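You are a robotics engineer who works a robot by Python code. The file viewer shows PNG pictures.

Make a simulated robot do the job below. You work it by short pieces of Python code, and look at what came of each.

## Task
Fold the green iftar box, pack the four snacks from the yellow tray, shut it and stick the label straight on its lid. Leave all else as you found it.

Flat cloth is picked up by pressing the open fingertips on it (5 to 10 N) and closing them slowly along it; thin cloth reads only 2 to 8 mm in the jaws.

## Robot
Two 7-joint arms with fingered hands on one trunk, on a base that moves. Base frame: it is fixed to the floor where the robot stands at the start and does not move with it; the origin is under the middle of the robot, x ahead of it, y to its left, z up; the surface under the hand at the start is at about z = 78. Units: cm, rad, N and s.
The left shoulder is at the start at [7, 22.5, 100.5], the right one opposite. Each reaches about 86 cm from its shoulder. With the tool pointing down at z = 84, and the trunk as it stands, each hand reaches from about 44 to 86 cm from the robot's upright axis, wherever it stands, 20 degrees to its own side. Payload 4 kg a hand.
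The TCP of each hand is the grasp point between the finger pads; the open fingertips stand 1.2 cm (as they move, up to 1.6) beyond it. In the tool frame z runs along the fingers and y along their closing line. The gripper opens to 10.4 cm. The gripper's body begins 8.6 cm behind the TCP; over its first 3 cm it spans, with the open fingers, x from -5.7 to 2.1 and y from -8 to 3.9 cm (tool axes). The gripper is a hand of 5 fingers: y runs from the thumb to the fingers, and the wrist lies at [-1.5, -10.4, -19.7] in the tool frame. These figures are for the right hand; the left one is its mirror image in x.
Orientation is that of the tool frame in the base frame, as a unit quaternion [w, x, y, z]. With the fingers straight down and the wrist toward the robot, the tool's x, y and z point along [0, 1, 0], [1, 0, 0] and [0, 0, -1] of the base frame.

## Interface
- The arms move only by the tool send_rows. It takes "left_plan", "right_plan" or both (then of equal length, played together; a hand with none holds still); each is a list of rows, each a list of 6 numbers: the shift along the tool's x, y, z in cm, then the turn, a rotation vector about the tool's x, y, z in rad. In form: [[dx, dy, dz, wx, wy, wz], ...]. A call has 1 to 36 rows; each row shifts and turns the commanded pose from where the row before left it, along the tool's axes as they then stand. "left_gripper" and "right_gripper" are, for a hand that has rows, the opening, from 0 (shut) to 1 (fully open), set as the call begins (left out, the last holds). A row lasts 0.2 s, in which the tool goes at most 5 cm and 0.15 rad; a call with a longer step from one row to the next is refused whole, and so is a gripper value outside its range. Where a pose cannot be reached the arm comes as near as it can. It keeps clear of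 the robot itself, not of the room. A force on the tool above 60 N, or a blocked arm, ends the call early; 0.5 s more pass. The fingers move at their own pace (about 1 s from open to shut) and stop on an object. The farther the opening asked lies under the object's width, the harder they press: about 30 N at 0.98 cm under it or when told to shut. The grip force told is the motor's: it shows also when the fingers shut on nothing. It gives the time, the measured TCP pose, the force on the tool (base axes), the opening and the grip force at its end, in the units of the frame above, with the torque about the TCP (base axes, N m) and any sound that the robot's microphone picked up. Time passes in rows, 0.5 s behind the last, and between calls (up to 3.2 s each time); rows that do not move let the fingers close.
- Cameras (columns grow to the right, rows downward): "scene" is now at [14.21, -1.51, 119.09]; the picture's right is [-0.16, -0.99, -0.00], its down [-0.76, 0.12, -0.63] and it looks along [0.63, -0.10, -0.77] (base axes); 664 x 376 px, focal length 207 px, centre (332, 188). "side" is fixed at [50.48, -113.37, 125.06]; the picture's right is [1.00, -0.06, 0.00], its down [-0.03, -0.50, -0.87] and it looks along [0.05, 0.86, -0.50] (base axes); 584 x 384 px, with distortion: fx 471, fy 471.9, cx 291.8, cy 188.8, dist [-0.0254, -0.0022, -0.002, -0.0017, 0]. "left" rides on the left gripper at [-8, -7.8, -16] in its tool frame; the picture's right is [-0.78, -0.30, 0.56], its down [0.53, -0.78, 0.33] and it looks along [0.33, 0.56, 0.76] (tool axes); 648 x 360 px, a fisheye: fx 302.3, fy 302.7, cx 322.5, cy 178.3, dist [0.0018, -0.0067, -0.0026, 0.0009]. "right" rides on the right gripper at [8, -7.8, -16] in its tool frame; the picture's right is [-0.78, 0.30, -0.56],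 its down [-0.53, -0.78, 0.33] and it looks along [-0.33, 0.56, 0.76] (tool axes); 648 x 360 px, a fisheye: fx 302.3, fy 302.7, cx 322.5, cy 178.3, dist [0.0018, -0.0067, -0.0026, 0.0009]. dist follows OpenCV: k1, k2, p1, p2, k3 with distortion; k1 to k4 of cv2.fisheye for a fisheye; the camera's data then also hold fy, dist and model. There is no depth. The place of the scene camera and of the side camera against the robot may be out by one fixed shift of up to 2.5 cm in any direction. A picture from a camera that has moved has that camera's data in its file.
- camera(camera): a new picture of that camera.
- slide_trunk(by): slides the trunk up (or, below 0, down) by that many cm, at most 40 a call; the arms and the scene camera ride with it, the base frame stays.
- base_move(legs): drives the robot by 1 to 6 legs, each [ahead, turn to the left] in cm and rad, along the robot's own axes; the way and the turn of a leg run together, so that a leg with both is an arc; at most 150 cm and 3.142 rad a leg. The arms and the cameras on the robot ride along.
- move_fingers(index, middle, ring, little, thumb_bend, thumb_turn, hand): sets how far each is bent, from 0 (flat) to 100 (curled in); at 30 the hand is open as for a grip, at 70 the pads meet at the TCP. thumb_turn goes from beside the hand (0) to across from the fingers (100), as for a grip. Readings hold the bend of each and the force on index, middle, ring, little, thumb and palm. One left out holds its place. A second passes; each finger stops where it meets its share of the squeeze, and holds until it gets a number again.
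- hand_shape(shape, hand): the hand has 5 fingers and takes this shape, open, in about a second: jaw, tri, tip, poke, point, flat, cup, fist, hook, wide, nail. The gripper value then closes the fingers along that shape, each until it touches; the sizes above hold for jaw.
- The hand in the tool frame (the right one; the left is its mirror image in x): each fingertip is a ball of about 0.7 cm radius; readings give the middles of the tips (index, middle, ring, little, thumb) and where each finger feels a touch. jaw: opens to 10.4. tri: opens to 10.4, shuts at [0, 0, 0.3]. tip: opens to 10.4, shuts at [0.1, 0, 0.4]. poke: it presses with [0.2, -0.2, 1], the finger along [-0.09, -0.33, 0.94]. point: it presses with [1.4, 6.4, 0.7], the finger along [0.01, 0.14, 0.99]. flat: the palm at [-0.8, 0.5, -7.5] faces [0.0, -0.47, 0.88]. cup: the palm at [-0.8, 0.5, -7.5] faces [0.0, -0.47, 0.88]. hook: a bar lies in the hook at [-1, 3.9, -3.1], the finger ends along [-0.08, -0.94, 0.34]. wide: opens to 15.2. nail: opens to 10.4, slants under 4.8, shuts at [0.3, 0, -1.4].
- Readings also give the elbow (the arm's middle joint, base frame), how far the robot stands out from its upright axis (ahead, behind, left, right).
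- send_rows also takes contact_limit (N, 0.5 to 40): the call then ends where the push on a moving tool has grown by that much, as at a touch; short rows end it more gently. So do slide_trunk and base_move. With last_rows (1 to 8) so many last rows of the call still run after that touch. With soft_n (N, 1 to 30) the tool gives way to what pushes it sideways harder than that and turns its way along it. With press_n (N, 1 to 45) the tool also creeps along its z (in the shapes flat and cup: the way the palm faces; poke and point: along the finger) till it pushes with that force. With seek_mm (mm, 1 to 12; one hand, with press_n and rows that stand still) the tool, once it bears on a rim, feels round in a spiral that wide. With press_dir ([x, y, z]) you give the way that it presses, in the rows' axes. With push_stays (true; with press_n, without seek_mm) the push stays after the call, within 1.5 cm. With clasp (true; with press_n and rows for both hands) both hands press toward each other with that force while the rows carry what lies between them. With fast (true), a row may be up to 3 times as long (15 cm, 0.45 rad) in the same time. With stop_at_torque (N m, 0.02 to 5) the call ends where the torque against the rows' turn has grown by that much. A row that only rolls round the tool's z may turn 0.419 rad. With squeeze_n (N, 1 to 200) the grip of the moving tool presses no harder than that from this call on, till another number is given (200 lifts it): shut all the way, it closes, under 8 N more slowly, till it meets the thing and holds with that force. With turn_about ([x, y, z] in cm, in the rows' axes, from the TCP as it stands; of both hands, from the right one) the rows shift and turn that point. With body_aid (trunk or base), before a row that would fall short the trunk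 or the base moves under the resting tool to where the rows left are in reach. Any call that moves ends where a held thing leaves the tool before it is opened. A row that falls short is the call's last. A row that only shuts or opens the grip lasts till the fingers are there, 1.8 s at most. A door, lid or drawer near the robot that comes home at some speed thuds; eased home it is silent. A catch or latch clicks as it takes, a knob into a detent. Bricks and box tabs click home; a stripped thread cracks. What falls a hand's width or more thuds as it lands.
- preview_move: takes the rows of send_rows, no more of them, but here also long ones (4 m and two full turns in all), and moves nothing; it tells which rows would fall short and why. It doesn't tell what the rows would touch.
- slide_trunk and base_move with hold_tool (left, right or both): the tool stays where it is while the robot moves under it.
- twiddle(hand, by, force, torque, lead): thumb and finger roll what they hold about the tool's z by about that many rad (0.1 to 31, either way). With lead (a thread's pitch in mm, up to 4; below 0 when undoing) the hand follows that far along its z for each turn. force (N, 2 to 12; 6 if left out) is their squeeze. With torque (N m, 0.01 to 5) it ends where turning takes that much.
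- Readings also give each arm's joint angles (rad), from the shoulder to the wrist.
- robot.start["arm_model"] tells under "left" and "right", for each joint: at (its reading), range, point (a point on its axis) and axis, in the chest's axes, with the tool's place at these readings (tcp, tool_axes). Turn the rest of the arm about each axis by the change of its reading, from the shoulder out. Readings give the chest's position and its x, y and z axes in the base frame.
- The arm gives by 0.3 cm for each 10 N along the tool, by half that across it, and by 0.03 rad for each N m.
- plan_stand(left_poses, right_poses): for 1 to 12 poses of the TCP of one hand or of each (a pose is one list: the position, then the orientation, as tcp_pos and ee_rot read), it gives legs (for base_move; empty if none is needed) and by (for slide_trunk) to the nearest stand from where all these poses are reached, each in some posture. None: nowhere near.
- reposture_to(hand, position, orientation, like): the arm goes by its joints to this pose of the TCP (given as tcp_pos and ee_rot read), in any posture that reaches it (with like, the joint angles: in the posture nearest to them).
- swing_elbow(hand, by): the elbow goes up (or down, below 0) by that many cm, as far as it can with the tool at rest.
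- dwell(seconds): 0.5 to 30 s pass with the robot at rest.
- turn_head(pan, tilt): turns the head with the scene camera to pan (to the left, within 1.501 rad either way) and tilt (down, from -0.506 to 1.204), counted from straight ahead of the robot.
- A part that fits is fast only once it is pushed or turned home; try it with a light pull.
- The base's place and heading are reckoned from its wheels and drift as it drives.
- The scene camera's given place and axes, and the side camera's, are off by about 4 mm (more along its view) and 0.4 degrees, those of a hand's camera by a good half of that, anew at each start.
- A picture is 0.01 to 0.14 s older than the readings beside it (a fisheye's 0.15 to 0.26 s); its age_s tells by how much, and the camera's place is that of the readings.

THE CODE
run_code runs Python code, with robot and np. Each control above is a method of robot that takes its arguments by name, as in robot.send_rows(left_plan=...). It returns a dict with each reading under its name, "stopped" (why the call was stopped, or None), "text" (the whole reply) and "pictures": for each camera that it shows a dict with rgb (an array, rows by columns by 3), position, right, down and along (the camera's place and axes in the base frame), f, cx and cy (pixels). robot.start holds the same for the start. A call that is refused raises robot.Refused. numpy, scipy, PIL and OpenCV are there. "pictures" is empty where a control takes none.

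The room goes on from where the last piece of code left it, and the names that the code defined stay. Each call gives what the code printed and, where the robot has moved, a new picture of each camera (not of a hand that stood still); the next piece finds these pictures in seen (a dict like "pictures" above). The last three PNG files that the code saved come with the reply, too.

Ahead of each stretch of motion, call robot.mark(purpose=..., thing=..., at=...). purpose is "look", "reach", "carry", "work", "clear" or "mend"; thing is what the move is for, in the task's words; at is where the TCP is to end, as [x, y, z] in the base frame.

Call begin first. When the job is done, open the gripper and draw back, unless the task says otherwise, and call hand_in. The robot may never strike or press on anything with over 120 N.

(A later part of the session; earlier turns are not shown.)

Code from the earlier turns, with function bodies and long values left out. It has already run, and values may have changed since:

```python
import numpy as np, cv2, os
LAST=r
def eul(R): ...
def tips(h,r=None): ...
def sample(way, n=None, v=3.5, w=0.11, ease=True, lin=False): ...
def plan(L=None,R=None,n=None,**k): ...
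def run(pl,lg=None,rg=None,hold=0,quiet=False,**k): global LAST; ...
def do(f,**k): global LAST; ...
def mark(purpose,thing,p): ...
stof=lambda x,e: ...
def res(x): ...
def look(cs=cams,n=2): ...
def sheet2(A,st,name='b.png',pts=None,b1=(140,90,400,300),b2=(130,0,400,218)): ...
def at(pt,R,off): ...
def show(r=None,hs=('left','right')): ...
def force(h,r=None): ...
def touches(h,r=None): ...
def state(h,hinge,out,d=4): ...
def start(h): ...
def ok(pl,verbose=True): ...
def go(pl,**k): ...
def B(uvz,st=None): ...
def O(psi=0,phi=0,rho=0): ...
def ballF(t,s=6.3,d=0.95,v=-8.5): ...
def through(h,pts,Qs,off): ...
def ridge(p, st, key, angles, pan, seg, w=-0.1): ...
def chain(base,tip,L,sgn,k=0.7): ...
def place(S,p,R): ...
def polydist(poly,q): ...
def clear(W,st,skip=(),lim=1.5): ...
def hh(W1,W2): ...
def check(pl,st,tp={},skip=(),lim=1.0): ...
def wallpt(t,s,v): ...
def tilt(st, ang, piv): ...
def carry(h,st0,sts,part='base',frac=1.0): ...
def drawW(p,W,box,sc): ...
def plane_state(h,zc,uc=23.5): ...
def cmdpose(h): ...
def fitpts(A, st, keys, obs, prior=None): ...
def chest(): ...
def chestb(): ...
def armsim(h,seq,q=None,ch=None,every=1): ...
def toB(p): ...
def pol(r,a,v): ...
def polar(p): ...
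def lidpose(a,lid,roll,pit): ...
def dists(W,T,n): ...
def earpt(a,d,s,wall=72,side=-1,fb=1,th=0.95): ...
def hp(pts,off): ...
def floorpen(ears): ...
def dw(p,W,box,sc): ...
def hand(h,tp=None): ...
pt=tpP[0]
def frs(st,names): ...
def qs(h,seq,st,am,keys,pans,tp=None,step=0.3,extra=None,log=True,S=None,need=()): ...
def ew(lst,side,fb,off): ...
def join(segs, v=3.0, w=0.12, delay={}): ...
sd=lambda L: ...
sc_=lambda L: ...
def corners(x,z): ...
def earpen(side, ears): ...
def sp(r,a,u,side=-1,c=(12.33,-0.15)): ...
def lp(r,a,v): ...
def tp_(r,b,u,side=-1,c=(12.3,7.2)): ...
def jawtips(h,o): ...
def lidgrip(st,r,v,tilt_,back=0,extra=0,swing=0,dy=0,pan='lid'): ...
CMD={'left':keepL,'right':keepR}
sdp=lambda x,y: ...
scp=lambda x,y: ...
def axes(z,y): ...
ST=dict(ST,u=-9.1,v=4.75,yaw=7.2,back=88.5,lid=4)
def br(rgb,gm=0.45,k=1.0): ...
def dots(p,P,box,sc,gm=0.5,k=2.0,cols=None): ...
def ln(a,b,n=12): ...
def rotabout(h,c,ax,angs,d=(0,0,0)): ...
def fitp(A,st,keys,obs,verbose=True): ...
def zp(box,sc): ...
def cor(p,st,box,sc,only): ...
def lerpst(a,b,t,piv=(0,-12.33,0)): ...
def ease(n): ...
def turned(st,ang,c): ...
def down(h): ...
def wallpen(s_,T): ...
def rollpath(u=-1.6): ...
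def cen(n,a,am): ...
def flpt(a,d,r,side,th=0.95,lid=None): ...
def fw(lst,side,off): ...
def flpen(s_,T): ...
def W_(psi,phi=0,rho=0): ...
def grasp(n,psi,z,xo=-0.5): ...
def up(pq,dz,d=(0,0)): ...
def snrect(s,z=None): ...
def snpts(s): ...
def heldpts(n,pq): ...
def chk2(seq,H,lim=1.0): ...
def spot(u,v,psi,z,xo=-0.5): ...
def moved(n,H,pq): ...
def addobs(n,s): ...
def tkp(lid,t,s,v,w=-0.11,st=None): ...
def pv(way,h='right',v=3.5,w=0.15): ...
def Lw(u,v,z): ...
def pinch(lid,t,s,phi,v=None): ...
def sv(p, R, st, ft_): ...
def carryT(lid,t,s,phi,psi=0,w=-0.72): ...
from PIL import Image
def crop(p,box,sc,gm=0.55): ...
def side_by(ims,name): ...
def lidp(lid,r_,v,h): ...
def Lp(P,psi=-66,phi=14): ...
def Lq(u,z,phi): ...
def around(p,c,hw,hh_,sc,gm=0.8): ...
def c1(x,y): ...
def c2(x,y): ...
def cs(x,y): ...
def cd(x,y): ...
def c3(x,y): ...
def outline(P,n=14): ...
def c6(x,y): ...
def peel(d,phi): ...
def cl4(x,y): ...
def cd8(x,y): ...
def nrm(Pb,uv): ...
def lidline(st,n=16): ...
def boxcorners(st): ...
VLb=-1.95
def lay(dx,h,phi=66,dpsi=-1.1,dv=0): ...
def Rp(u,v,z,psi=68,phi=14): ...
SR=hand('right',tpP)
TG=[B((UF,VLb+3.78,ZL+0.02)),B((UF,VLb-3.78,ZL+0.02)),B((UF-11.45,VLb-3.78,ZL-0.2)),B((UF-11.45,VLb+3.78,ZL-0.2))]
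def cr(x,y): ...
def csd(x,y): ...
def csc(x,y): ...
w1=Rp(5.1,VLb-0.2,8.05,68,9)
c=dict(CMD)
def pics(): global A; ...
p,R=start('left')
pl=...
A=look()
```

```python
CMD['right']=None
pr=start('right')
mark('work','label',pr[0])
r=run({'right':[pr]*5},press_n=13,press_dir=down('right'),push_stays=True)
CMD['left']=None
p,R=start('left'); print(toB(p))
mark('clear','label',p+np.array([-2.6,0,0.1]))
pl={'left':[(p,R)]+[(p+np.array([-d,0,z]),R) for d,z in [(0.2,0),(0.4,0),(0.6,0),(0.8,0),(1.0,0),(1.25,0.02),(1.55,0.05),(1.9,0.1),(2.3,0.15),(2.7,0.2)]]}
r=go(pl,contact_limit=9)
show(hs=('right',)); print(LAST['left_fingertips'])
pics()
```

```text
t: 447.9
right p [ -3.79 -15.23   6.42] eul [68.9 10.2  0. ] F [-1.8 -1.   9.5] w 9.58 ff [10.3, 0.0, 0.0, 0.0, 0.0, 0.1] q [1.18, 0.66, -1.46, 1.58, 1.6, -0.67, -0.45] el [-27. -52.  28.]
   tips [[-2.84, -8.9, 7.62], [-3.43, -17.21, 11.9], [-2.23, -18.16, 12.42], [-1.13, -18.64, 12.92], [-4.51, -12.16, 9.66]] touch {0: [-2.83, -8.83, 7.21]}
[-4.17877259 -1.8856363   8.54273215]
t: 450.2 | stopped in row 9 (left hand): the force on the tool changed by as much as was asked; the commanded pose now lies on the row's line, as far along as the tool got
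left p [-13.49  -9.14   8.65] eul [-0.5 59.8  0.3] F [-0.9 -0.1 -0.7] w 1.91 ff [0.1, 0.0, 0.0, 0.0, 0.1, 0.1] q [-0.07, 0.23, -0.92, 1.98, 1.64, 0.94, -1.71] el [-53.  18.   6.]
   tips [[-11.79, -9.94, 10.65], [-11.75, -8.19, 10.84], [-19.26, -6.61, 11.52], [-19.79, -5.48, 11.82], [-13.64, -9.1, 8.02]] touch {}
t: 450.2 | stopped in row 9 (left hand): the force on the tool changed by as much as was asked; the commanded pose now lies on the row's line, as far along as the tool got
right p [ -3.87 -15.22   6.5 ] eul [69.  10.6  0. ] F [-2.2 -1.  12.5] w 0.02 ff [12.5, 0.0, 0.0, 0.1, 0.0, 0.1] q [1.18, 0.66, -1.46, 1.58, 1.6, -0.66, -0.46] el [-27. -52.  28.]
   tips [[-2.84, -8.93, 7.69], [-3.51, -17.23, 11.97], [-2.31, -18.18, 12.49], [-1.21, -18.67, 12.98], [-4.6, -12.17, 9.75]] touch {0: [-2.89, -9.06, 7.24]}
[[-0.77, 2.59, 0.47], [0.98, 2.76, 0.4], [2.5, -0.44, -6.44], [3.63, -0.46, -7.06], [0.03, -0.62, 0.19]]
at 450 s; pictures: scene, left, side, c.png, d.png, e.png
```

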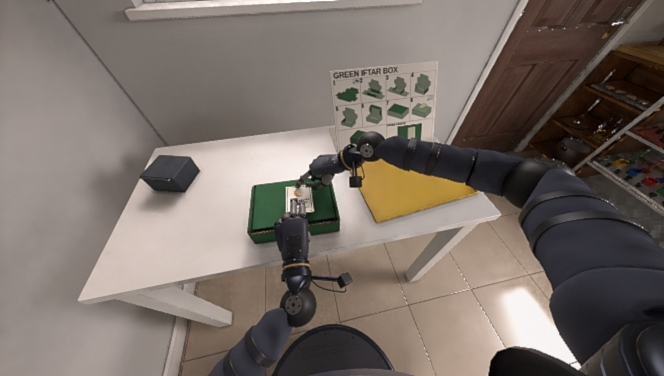

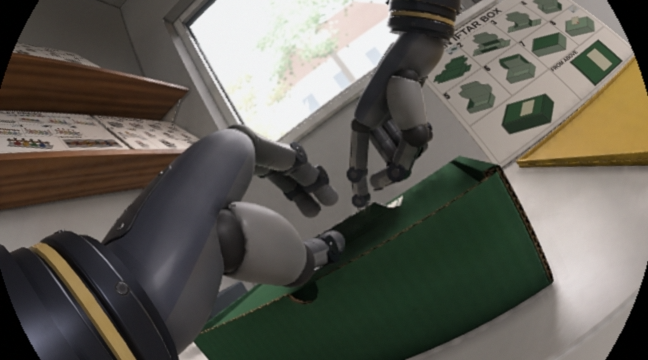

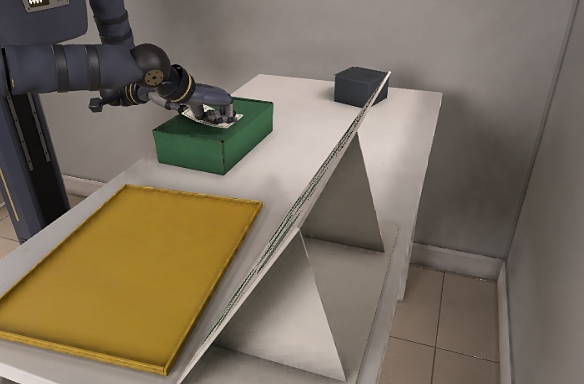

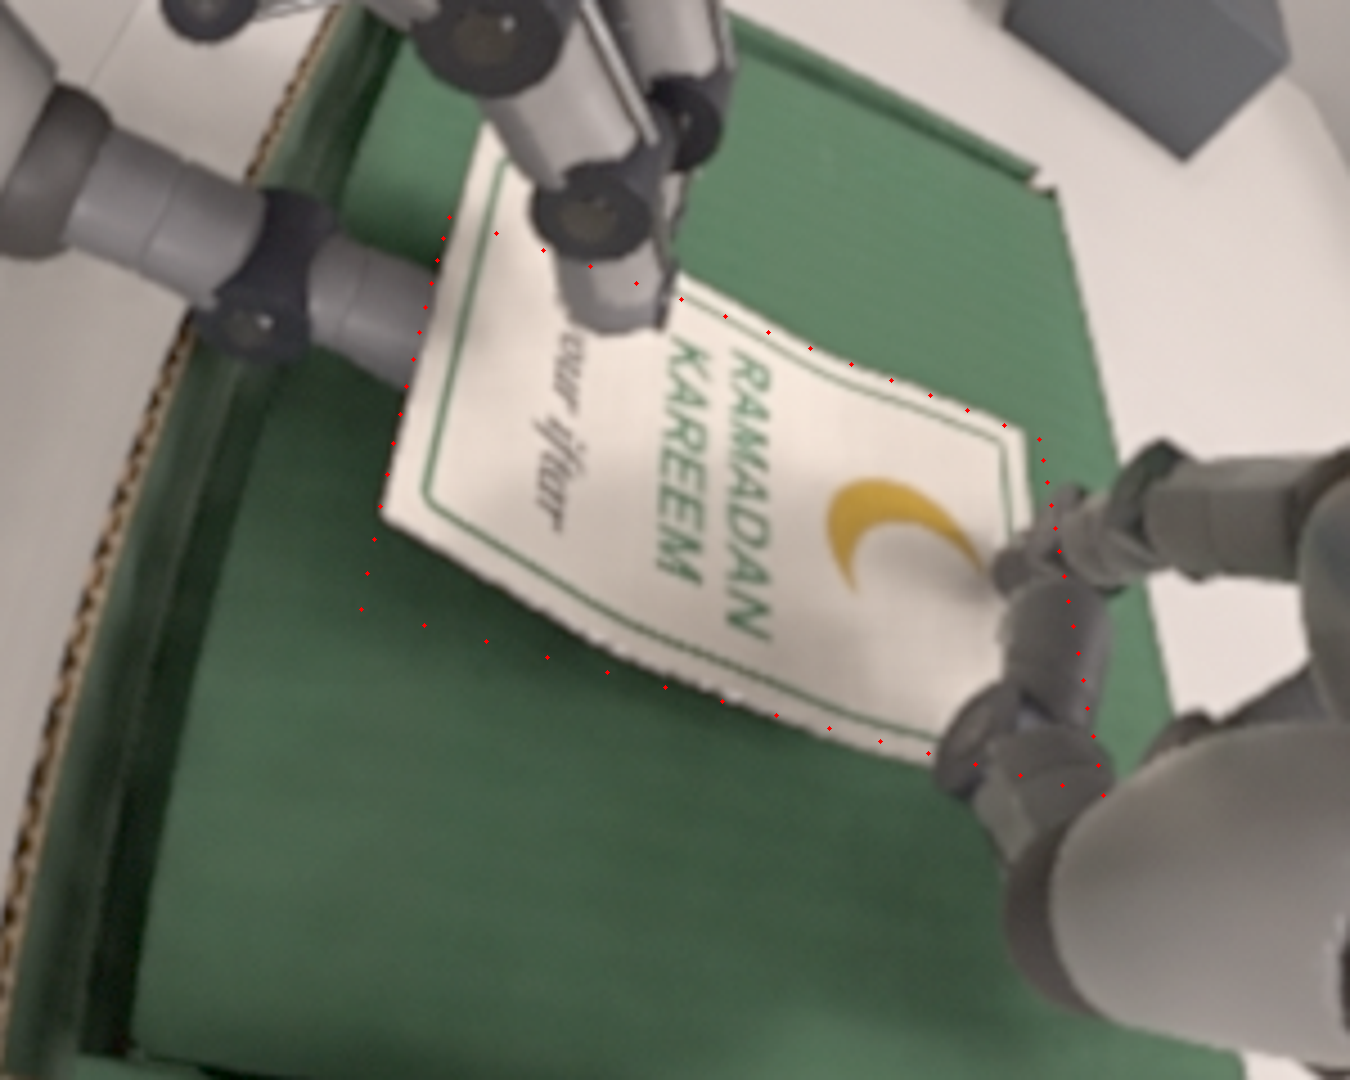

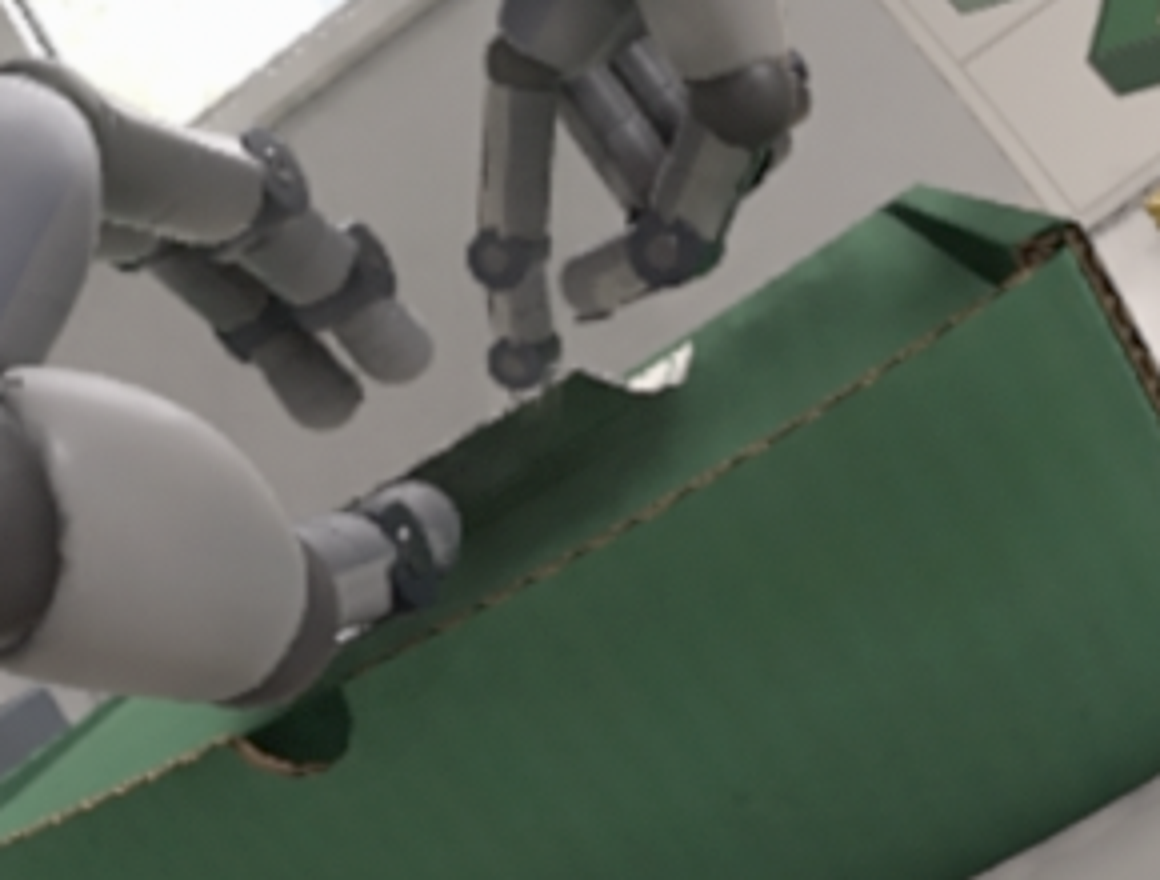

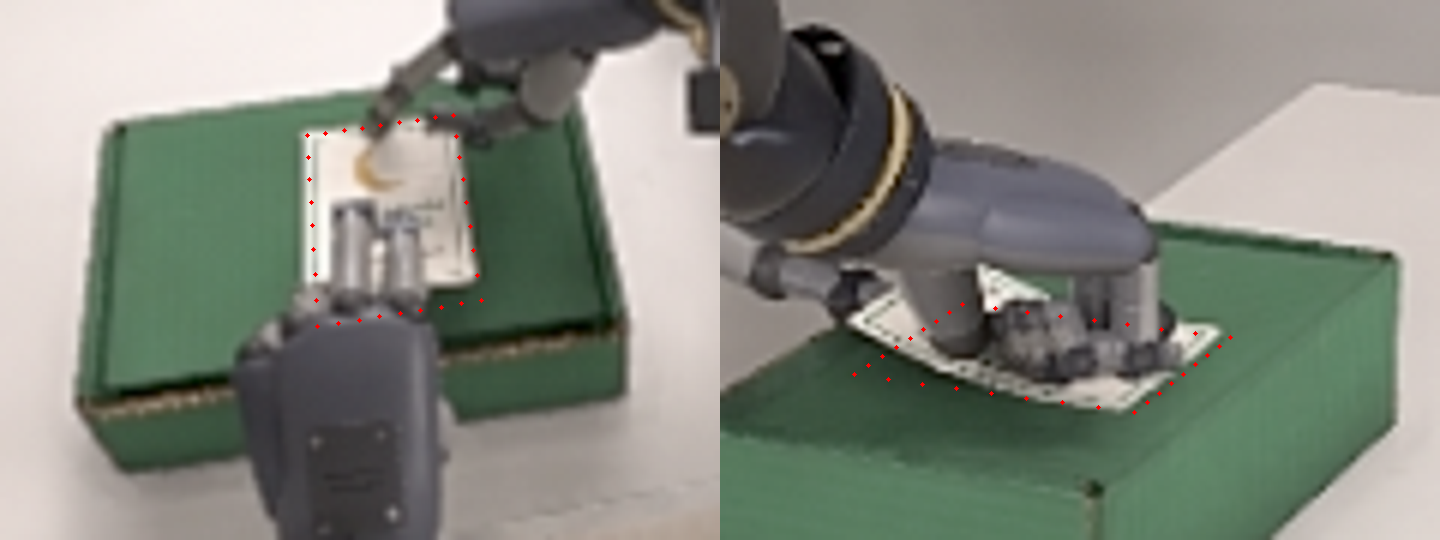

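```python
CMD['left']=None
p,R=start('left')
pl={'left':[(p,R)]+[(p+np.array([-d,0,z]),R) for d,z in [(0.5,0.05),(1.1,0.15),(1.7,0.3),(2.1,0.45)]]}
r=go(pl,contact_limit=6)
pics()
```

```text
t: 452.3
left p [-15.41  -9.08   9.05] eul [-0.5 59.8  0.3] F [ 0.2 -0.1 -0.3] w 1.93 ff [0.1, 0.0, 0.1, 0.1, 0.1, 0.0] q [-0.12, 0.24, -0.94, 2.02, 1.61, 0.96, -1.72] el [-55.  18.   6.]
   tips [[-13.69, -9.67, 11.13], [-13.63, -8.07, 11.23], [-21.18, -6.55, 11.92], [-21.72, -5.41, 12.22], [-15.56, -9.04, 8.42]] touch {}
at 452 s; pictures: scene, left, side, c.png, d.png, e.png
```

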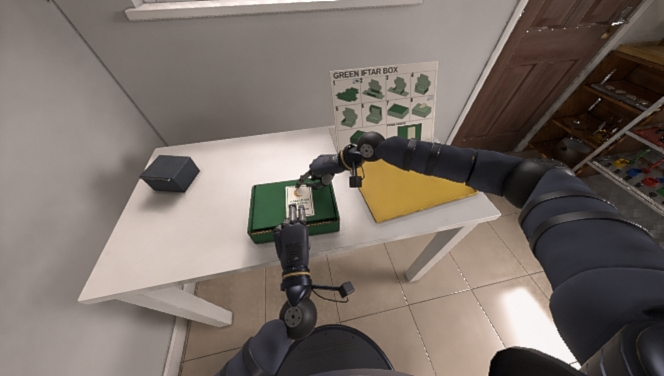

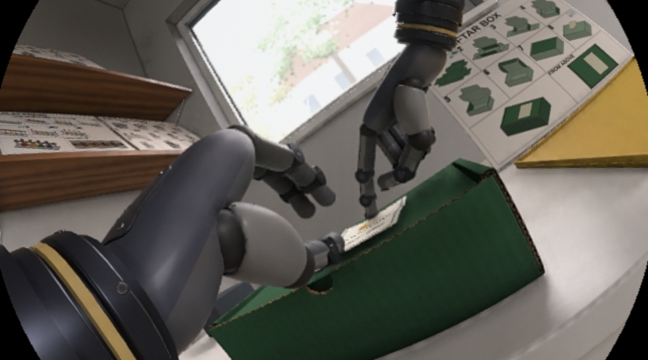

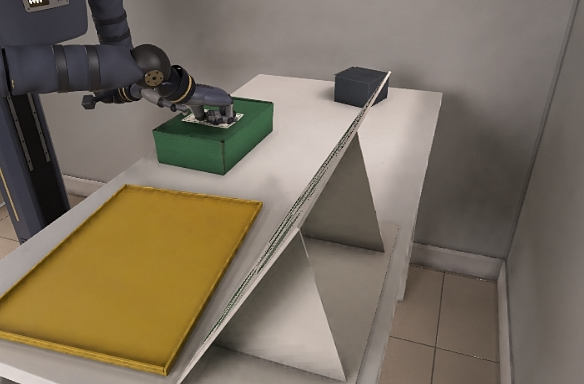

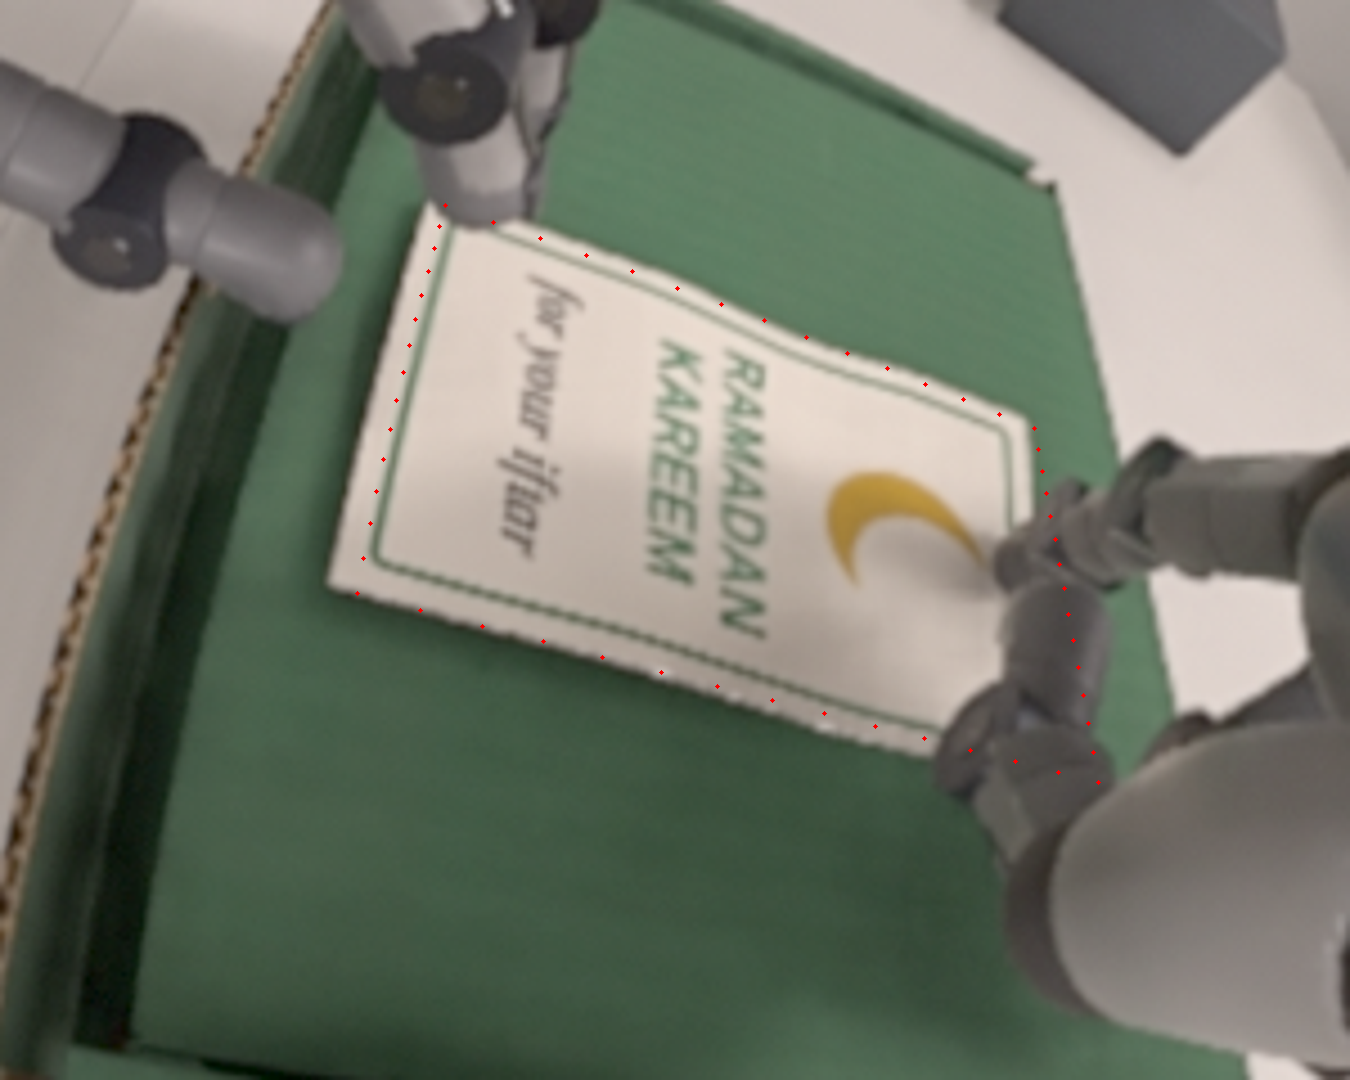

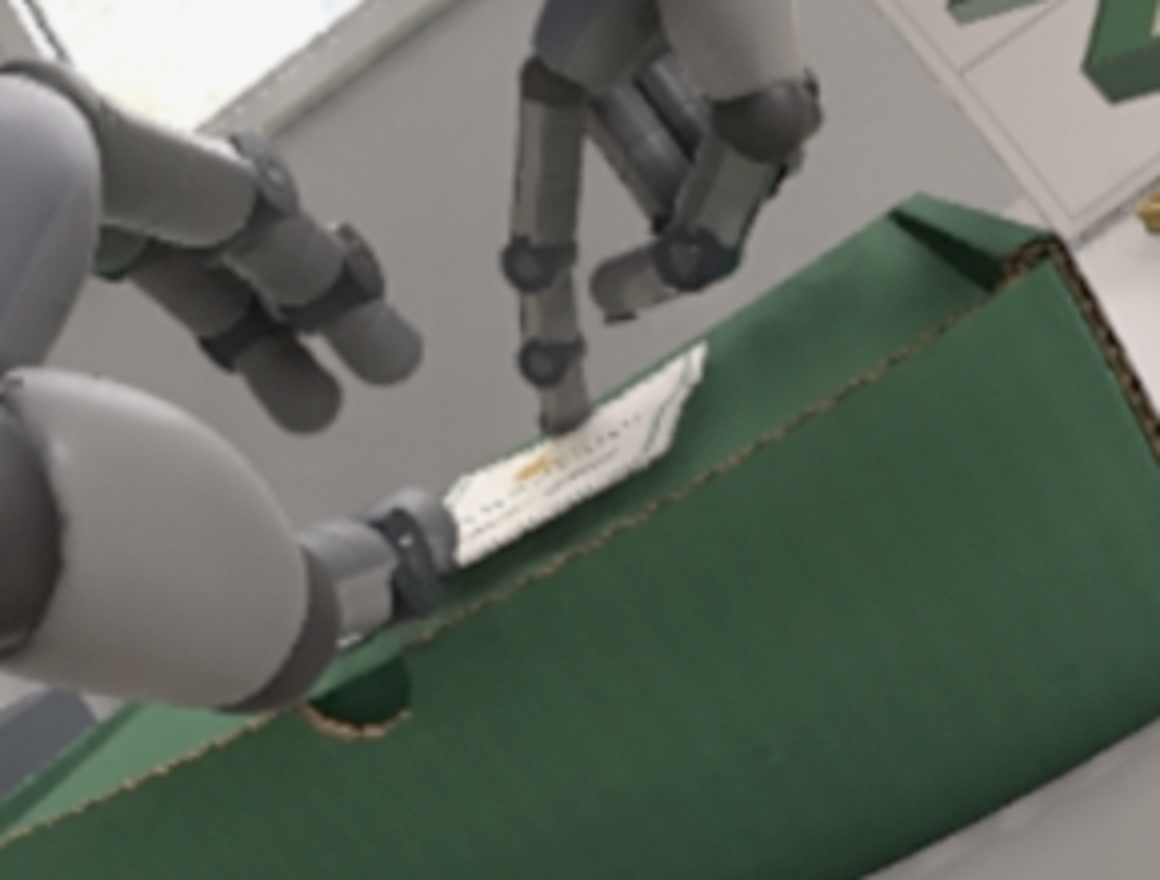

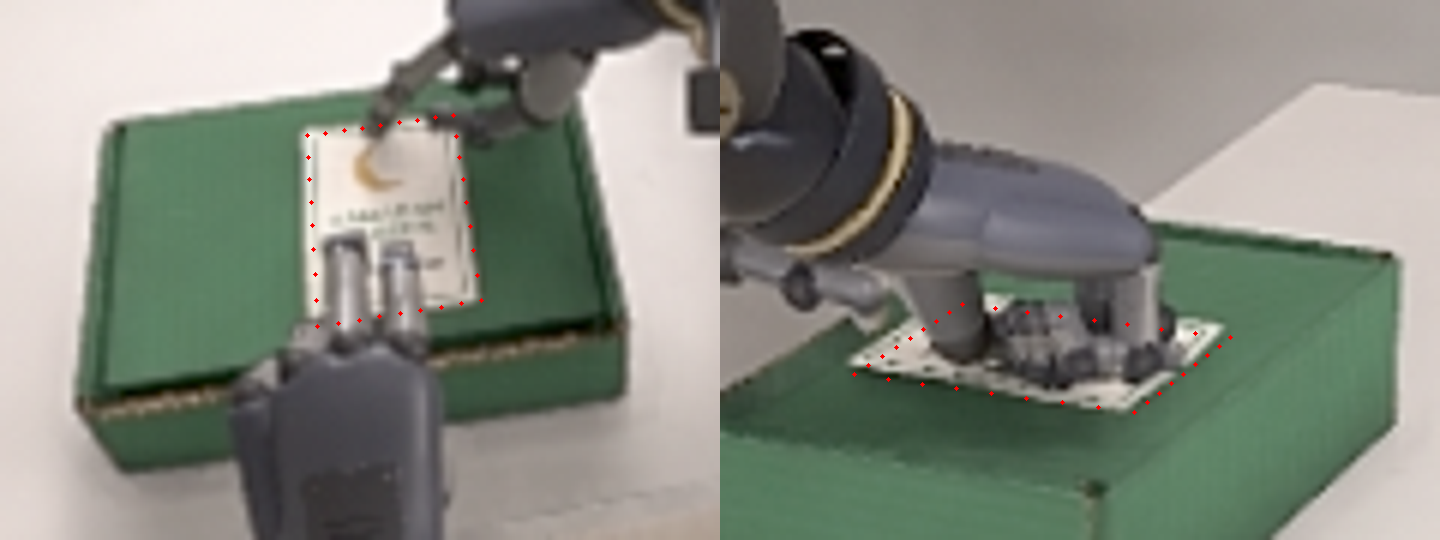

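```python
thL=np.array(LAST['left_fingertips'][4],float); tpLn=np.array(LAST['left_fingertips'],float)
def Lt(u,v,z,psi,phi): R=O(psi,phi,0); return (at(B((u,v,z)),R,thL),R)
CMD['left']=None
wl=[Lt(-7.0,2.5,9.2,-8,53),Lt(-4.8,6.0,8.9,-17,46),Lt(-4.2,6.4,7.65,-18,45)]
pl=plan(L=wl,v=1.8)
check(pl,ST,lim=0.6)
SL=hand('left',tpLn)
for u in (5,0,-5.3): print(hh(place(SL,*wl[-1]),place(SR,*Rp(u,VLb,7.4,68,9))),clear(place(SR,*Rp(u,VLb,7.3,68,9)),dict(ST,lid=94),('lid',),1.2))
mark('reach','lid of the green iftar box',wl[-1][0])
r=go(pl)
r=run({'left':[wl[-1]]*5},press_n=10,press_dir=down('left'),push_stays=True)
show(hs=('right',))
```

```text
7 {'l': {'lid': (-0.2, 'thumb'), 'tuck': (0.6, 'thumb')}} 
(8.8, 'index', 'index') {}
(6.2, 'index', 'index') {}
(6.7, 'index', 'index') {'front': (0.5, 'thumb'), 'tuck': (1.1, 'index')}
t: 454.3
left p [-12.13  -0.8    8.29] eul [-17.3  44.9  -0. ] F [-0.5  0.9  1.2] w 1.87 ff [0.0, 0.1, 0.0, 0.1, 1.0, 0.0] q [0.02, 0.7, -0.76, 2.23, 2.46, 0.71, -1.95] el [-50.  32.  13.]
   tips [[-10.2, -2.0, 9.86], [-9.65, -0.49, 9.93], [-16.02, 3.03, 12.54], [-16.12, 4.25, 12.96], [-12.41, -0.68, 7.72]] touch {4: [-11.9, -1.15, 6.83]}
t: 455.6
left p [-12.25  -0.75   7.64] eul [-17.4  45.4  -0.2] F [-1.5  0.9  3.9] w 1.39 ff [0.0, 0.0, 0.1, 0.0, 5.0, 0.1] q [0.01, 0.69, -0.76, 2.22, 2.43, 0.69, -1.93] el [-51.  32.  12.]
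   tips [[-10.33, -1.95, 9.23], [-9.79, -0.44, 9.3], [-16.17, 3.11, 11.84], [-16.26, 4.33, 12.26], [-12.31, -0.79, 7.52]] touch {4: [-12.07, -1.18, 6.82]}
t: 455.6
right p [ -3.86 -15.12   6.24] eul [68.9 10.6  0.1] F [-1.1 -0.5 12.3] w 9.59 ff [12.6, 0.0, 0.0, 0.1, 0.0, 0.0] q [1.18, 0.66, -1.46, 1.58, 1.6, -0.66, -0.46] el [-27. -52.  28.]
   tips [[-2.92, -8.87, 7.51], [-3.5, -17.13, 11.71], [-2.3, -18.08, 12.23], [-1.21, -18.57, 12.72], [-4.58, -12.07, 9.49]] touch {0: [-2.87, -8.77, 7.02]}
at 456 s; pictures: scene, right, left, side
```

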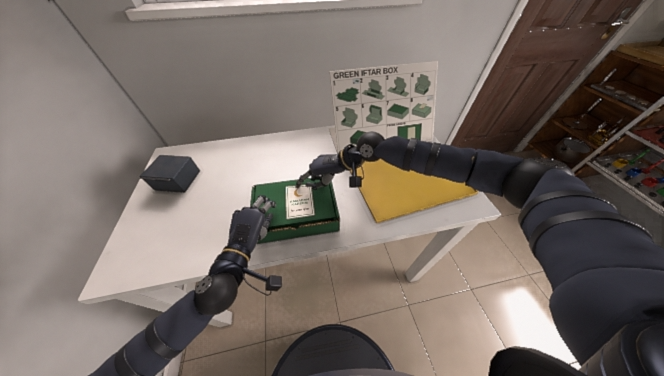

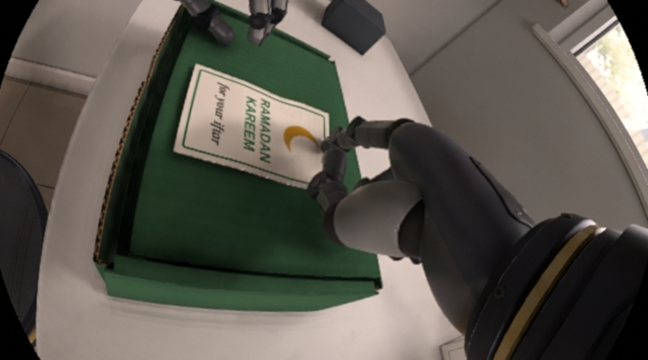

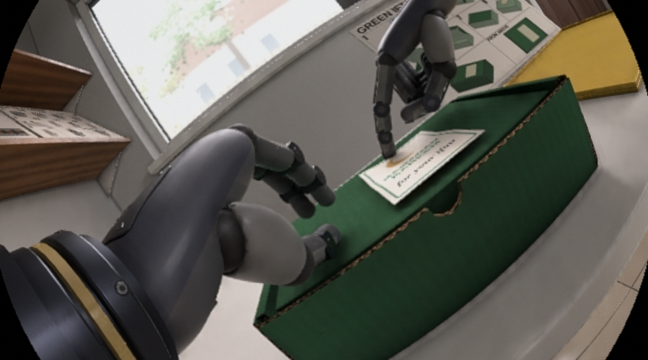

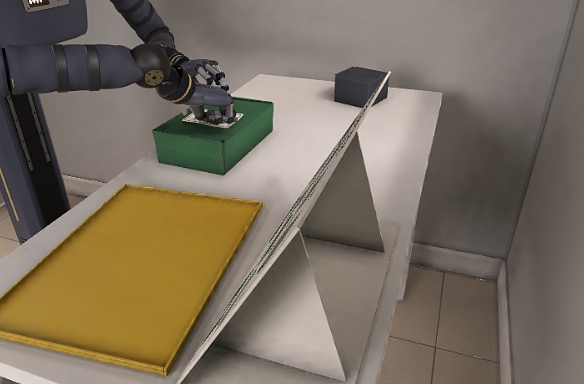

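```python
CMD['right']=None
p,R=start('right'); print(toB(p+R@pt),eul(R))
eU=B((1,0,0))-B((0,0,0))
n=15; D=10.15
seq=[(p,R),(p+[0,0,0.12],R),(p+[0,0,0.25],R)]
P0=p+R@pt
for i in range(1,n+1):
    f=i/n; Ri=O(68.3,eul(R)[1]-3.5*f,0)
    seq.append((P0-D*f*eU+np.array([0,0,0.25-0.40*f])-Ri@pt,Ri))
pl={'right':seq}
check(pl,dict(ST,lid=94),skip=('lid',),lim=0.7)
mark('work','label',seq[-1][0])
if ok(pl): r=run(pl,hold=2,press_n=6,press_dir=down('right'))
show(hs=('left',)); print(toB(tips('right')[0]))
def pics():
    global A
    A=look()
    Image.fromarray(dots(A['right'],[outline(TG)],(200,40,520,300),4,gm=0.6,k=1.0)).save('c.png')
    side_by([crop(A['left'],(300,80,560,260),5,0.7)],'d.png')
    side_by([Image.fromarray(dots(A['scene'],[outline(TG,8)],(235,165,355,255),6,gm=0.7,k=1.0)),Image.fromarray(dots(A['side'],[outline(TG,8)],(160,60,280,150),6,gm=0.7,k=1.0))],'e.png')
pics()
```

```text
[ 5.35351444 -2.01379344  6.43922536] [67.30018592  7.38489642  1.4779915 ]
15 {'r': {'tuck': (0.7, 'thumb')}} 
16 {'r': {'tuck': (0.5, 'thumb')}} 
17 {'r': {'front': (0.4, 'thumb'), 'tuck': (0.5, 'thumb')}} 
t: 459.6
right p [-13.56 -15.55   6.63] eul [69.9  6.7 -1.7] F [3.2 0.3 7. ] w 9.59 ff [7.2, 0.0, 0.0, 0.0, 0.0, 0.0] q [1.16, 0.8, -1.51, 1.98, 1.21, -0.7, -0.04] el [-30. -56.  29.]
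   tips [[-12.64, -9.19, 7.37], [-13.2, -17.14, 12.24], [-11.99, -18.02, 12.83], [-10.88, -18.46, 13.36], [-14.35, -12.27, 9.64]] touch {0: [-12.74, -9.02, 6.86]}
t: 459.6
left p [-12.12  -0.79   6.94] eul [-17.5  45.3  -0.3] F [-3.8  0.8  8.9] w 0.77 ff [0.0, 0.1, 0.1, 0.1, 8.2, 0.0] q [-0.0, 0.69, -0.76, 2.2, 2.4, 0.67, -1.9] el [-51.  31.  12.]
   tips [[-10.2, -1.98, 8.53], [-9.66, -0.48, 8.6], [-16.03, 3.08, 11.14], [-16.13, 4.3, 11.56], [-12.01, -0.91, 7.61]] touch {4: [-12.17, -1.17, 6.76]}
[-4.56599184 -2.02258855  7.3666493 ]
at 460 s; pictures: scene, right, left, side, c.png, d.png, e.png
```

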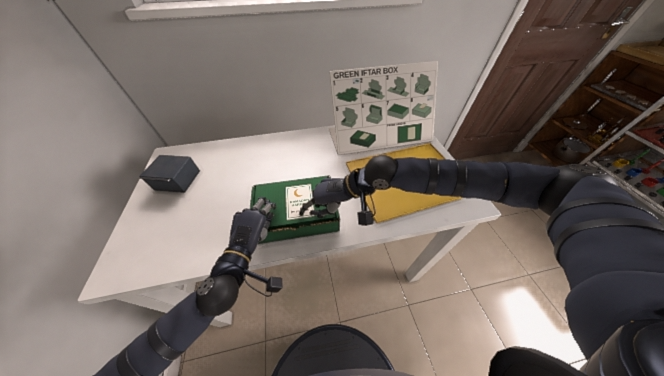

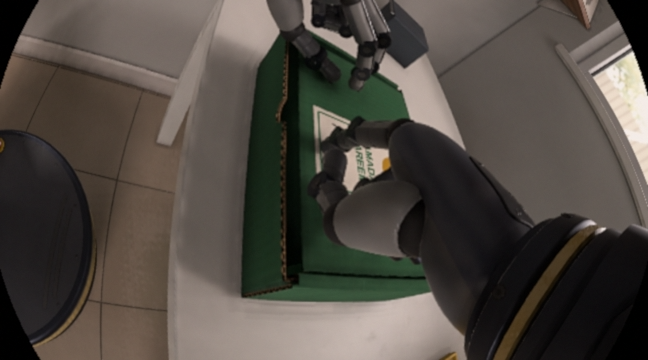

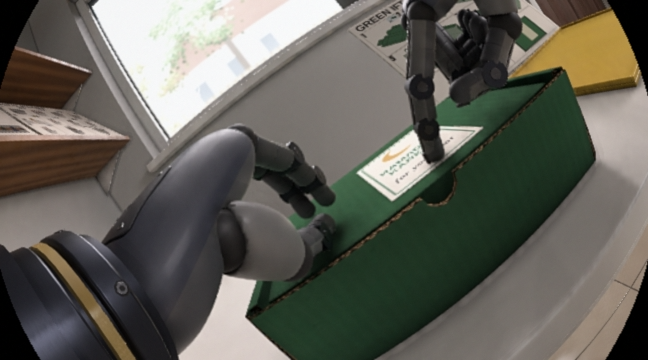

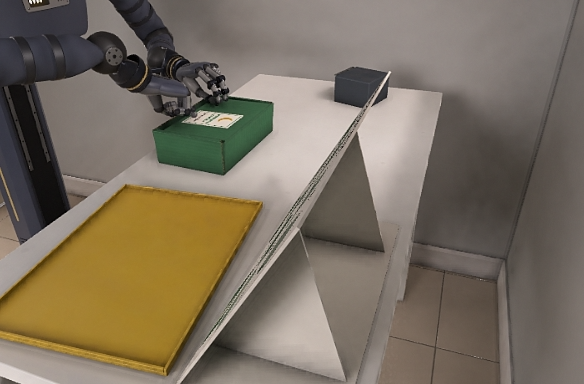

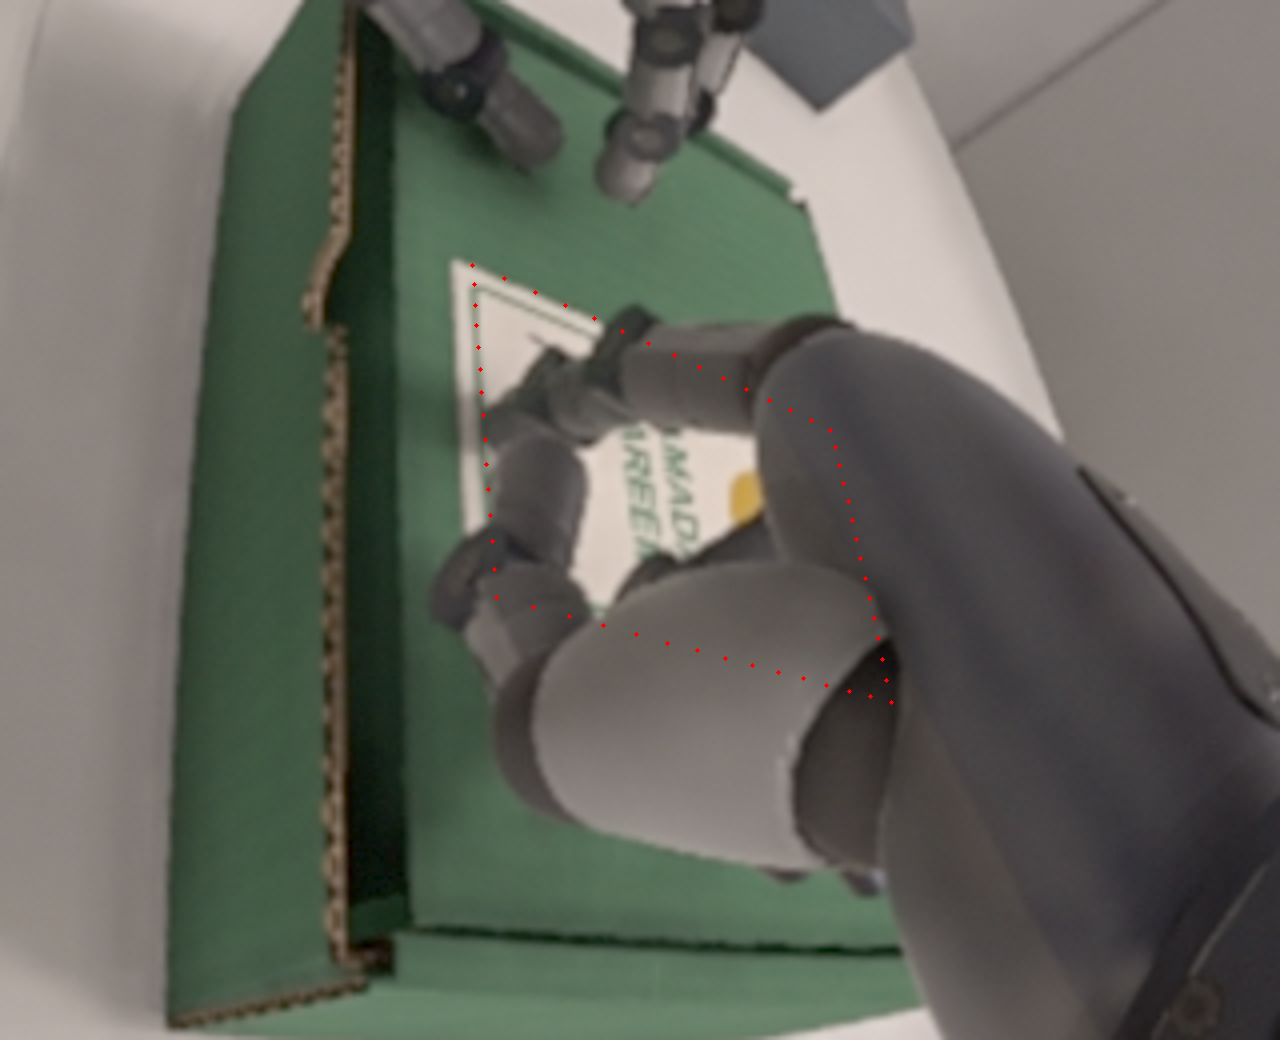

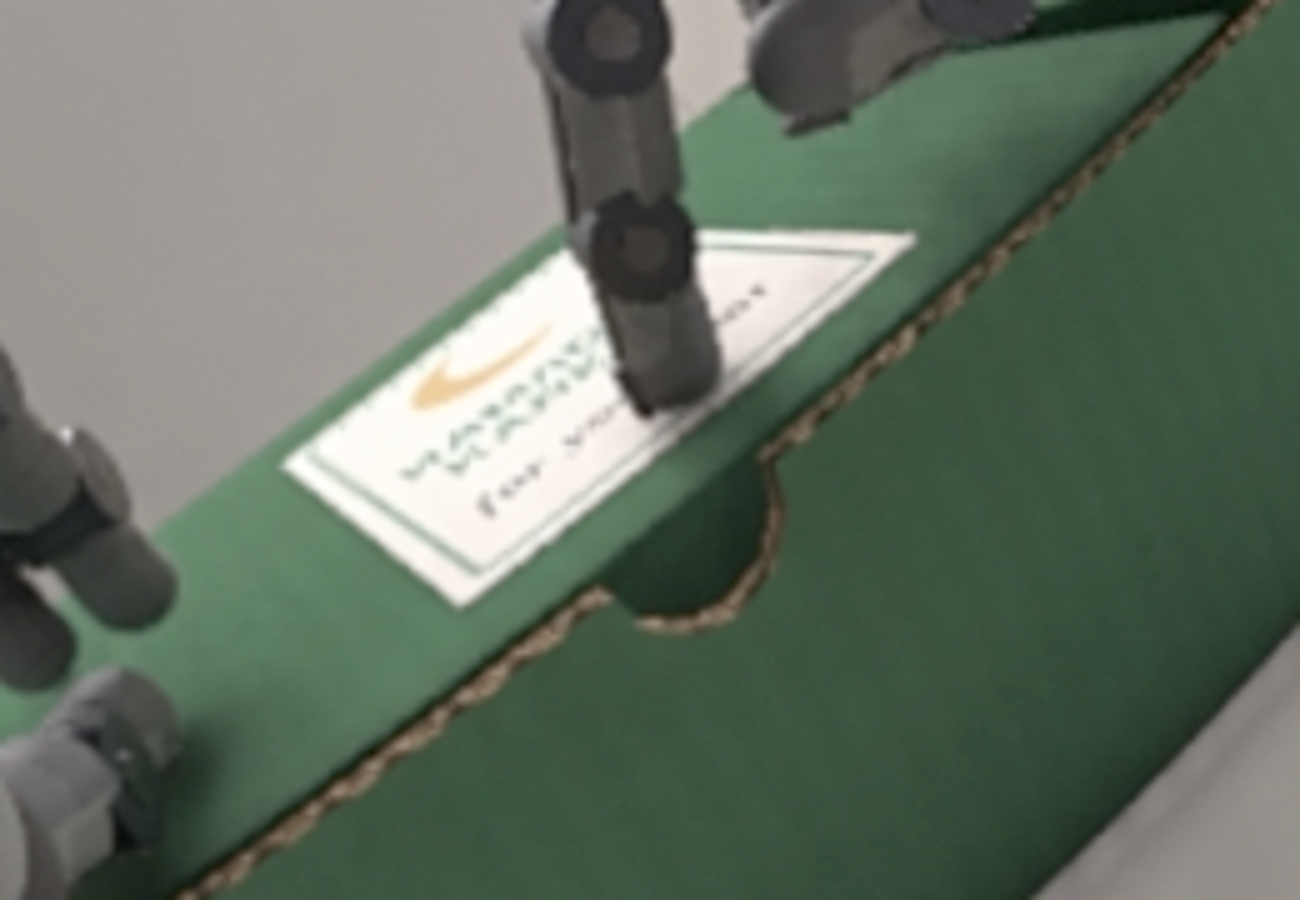

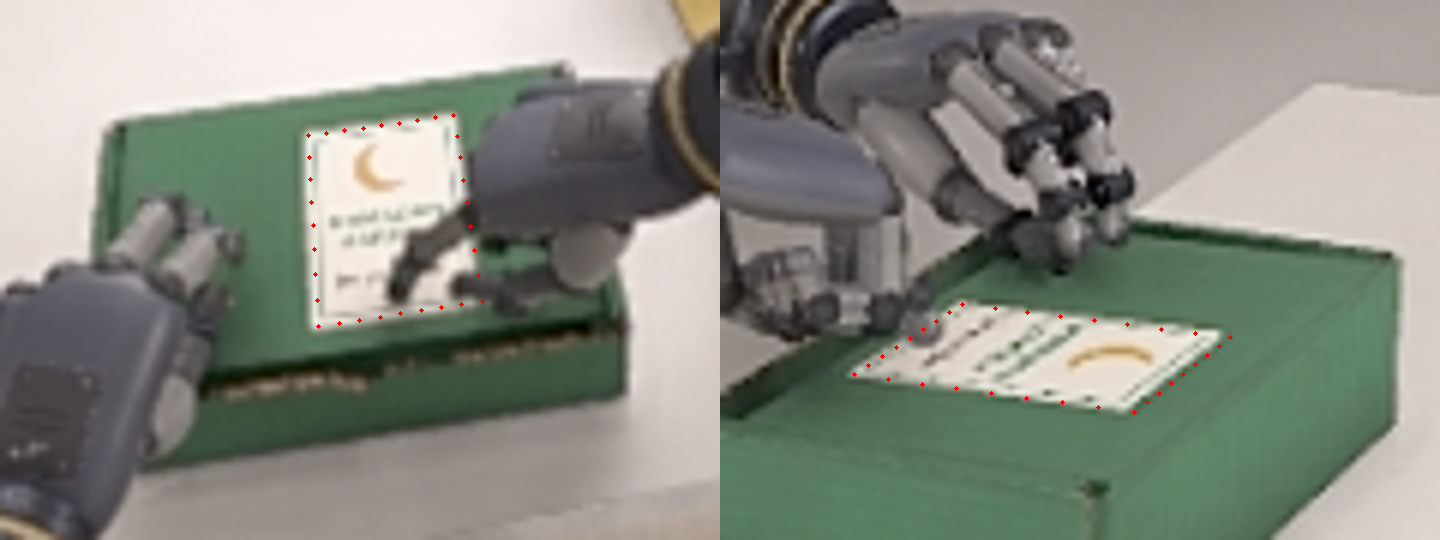

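```python
CMD['right']=None; CMD['left']=None
pR,RR=start('right'); pL,RL_=start('left'); print(toB(pR+RR@pt),toB(pL+RL_@thL))
eV=B((0,1,0))-B((0,0,0)); Z_=np.array([0,0,1.])
sR=[(pR,RR),(pR-0.4*eU,RR),(pR-0.75*eU,RR),(pR-0.8*eU,RR),(pR-0.7*eU+0.9*Z_,RR)]
sR+=sample([sR[-1],(pR-0.8*eU+3.5*Z_-1.2*eV,RR),(pR-2*eU+8*Z_-9*eV,O(64,14,0))],v=2.2,ease=False)[1:]
sL=[(pL,RL_)]*5+[(pL+0.8*Z_,RL_),(pL+1.8*Z_,RL_)]
sL+=sample([sL[-1],(pL+4.5*Z_-0.8*eU+1.0*eV,RL_),(pL+8*Z_-3*eU+8*eV,O(-22,42,0))],v=2.4,ease=False)[1:]
n=max(len(sR),len(sL)); pl={'right':sR+[sR[-1]]*(n-len(sR)),'left':sL+[sL[-1]]*(n-len(sL))}
check(pl,dict(ST,lid=94),skip=('lid',),lim=0.5)
mark('clear','label',sR[-1][0])
r=go(pl)
A=look()
Image.fromarray(dots(A['right'],[outline(TG)],(130,0,400,240),4.5,gm=0.6,k=1.0)).save('c.png')
side_by([crop(A['left'],(320,100,620,360),4,0.7)],'d.png')
side_by([crop(A['scene'],(235,165,355,255),6,0.7),crop(A['side'],(145,85,285,185),5,0.7)],'e.png')
```

```text
[-4.84100693 -2.21520707  6.67204235] [-4.22878454  6.40503895  5.97737594]
1 {'r': {'front': (0.4, 'thumb')}, 'l': {'front': (-0.1, 'thumb'), 'tuck': (-0.1, 'thumb')}} 
2 {'r': {'front': (0.3, 'thumb')}, 'l': {'front': (-0.1, 'thumb'), 'tuck': (-0.1, 'thumb')}} 
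3 {'r': {'front': (0.3, 'thumb')}, 'l': {'front': (-0.1, 'thumb'), 'tuck': (-0.1, 'thumb')}} 
4 {'l': {'front': (-0.1, 'thumb'), 'tuck': (-0.1, 'thumb')}} 
t: 462.9
right p [-15.76 -24.86  13.99] eul [65.4 15.  -0.7] F [ 0.3  0.5 -1.2] w 0.02 ff [0.0, 0.0, 0.0, 0.1, 0.0, 0.1] q [1.16, 1.21, -1.38, 2.18, 1.57, -0.6, -0.31] el [-40. -63.  34.]
   tips [[-14.53, -18.74, 15.59], [-15.77, -27.24, 19.32], [-14.66, -28.29, 19.82], [-13.61, -28.88, 20.33], [-16.45, -21.99, 17.41]] touch {}
left p [-15.17   7.09  14.48] eul [-21.2  41.8   0.1] F [-0.5 -0.4  0.1] w 1.5 ff [0.0, 0.0, 0.1, 0.0, 0.0, 0.0] q [-0.07, 1.16, -0.56, 2.48, 2.7, 0.67, -1.79] el [-52.  41.  24.]
   tips [[-13.25, 5.73, 15.93], [-12.61, 7.2, 16.0], [-18.58, 11.09, 18.99], [-18.57, 12.29, 19.45], [-15.23, 7.12, 14.26]] touch {}
at 463 s; pictures: scene, right, left, side, c.png, d.png, e.png
```

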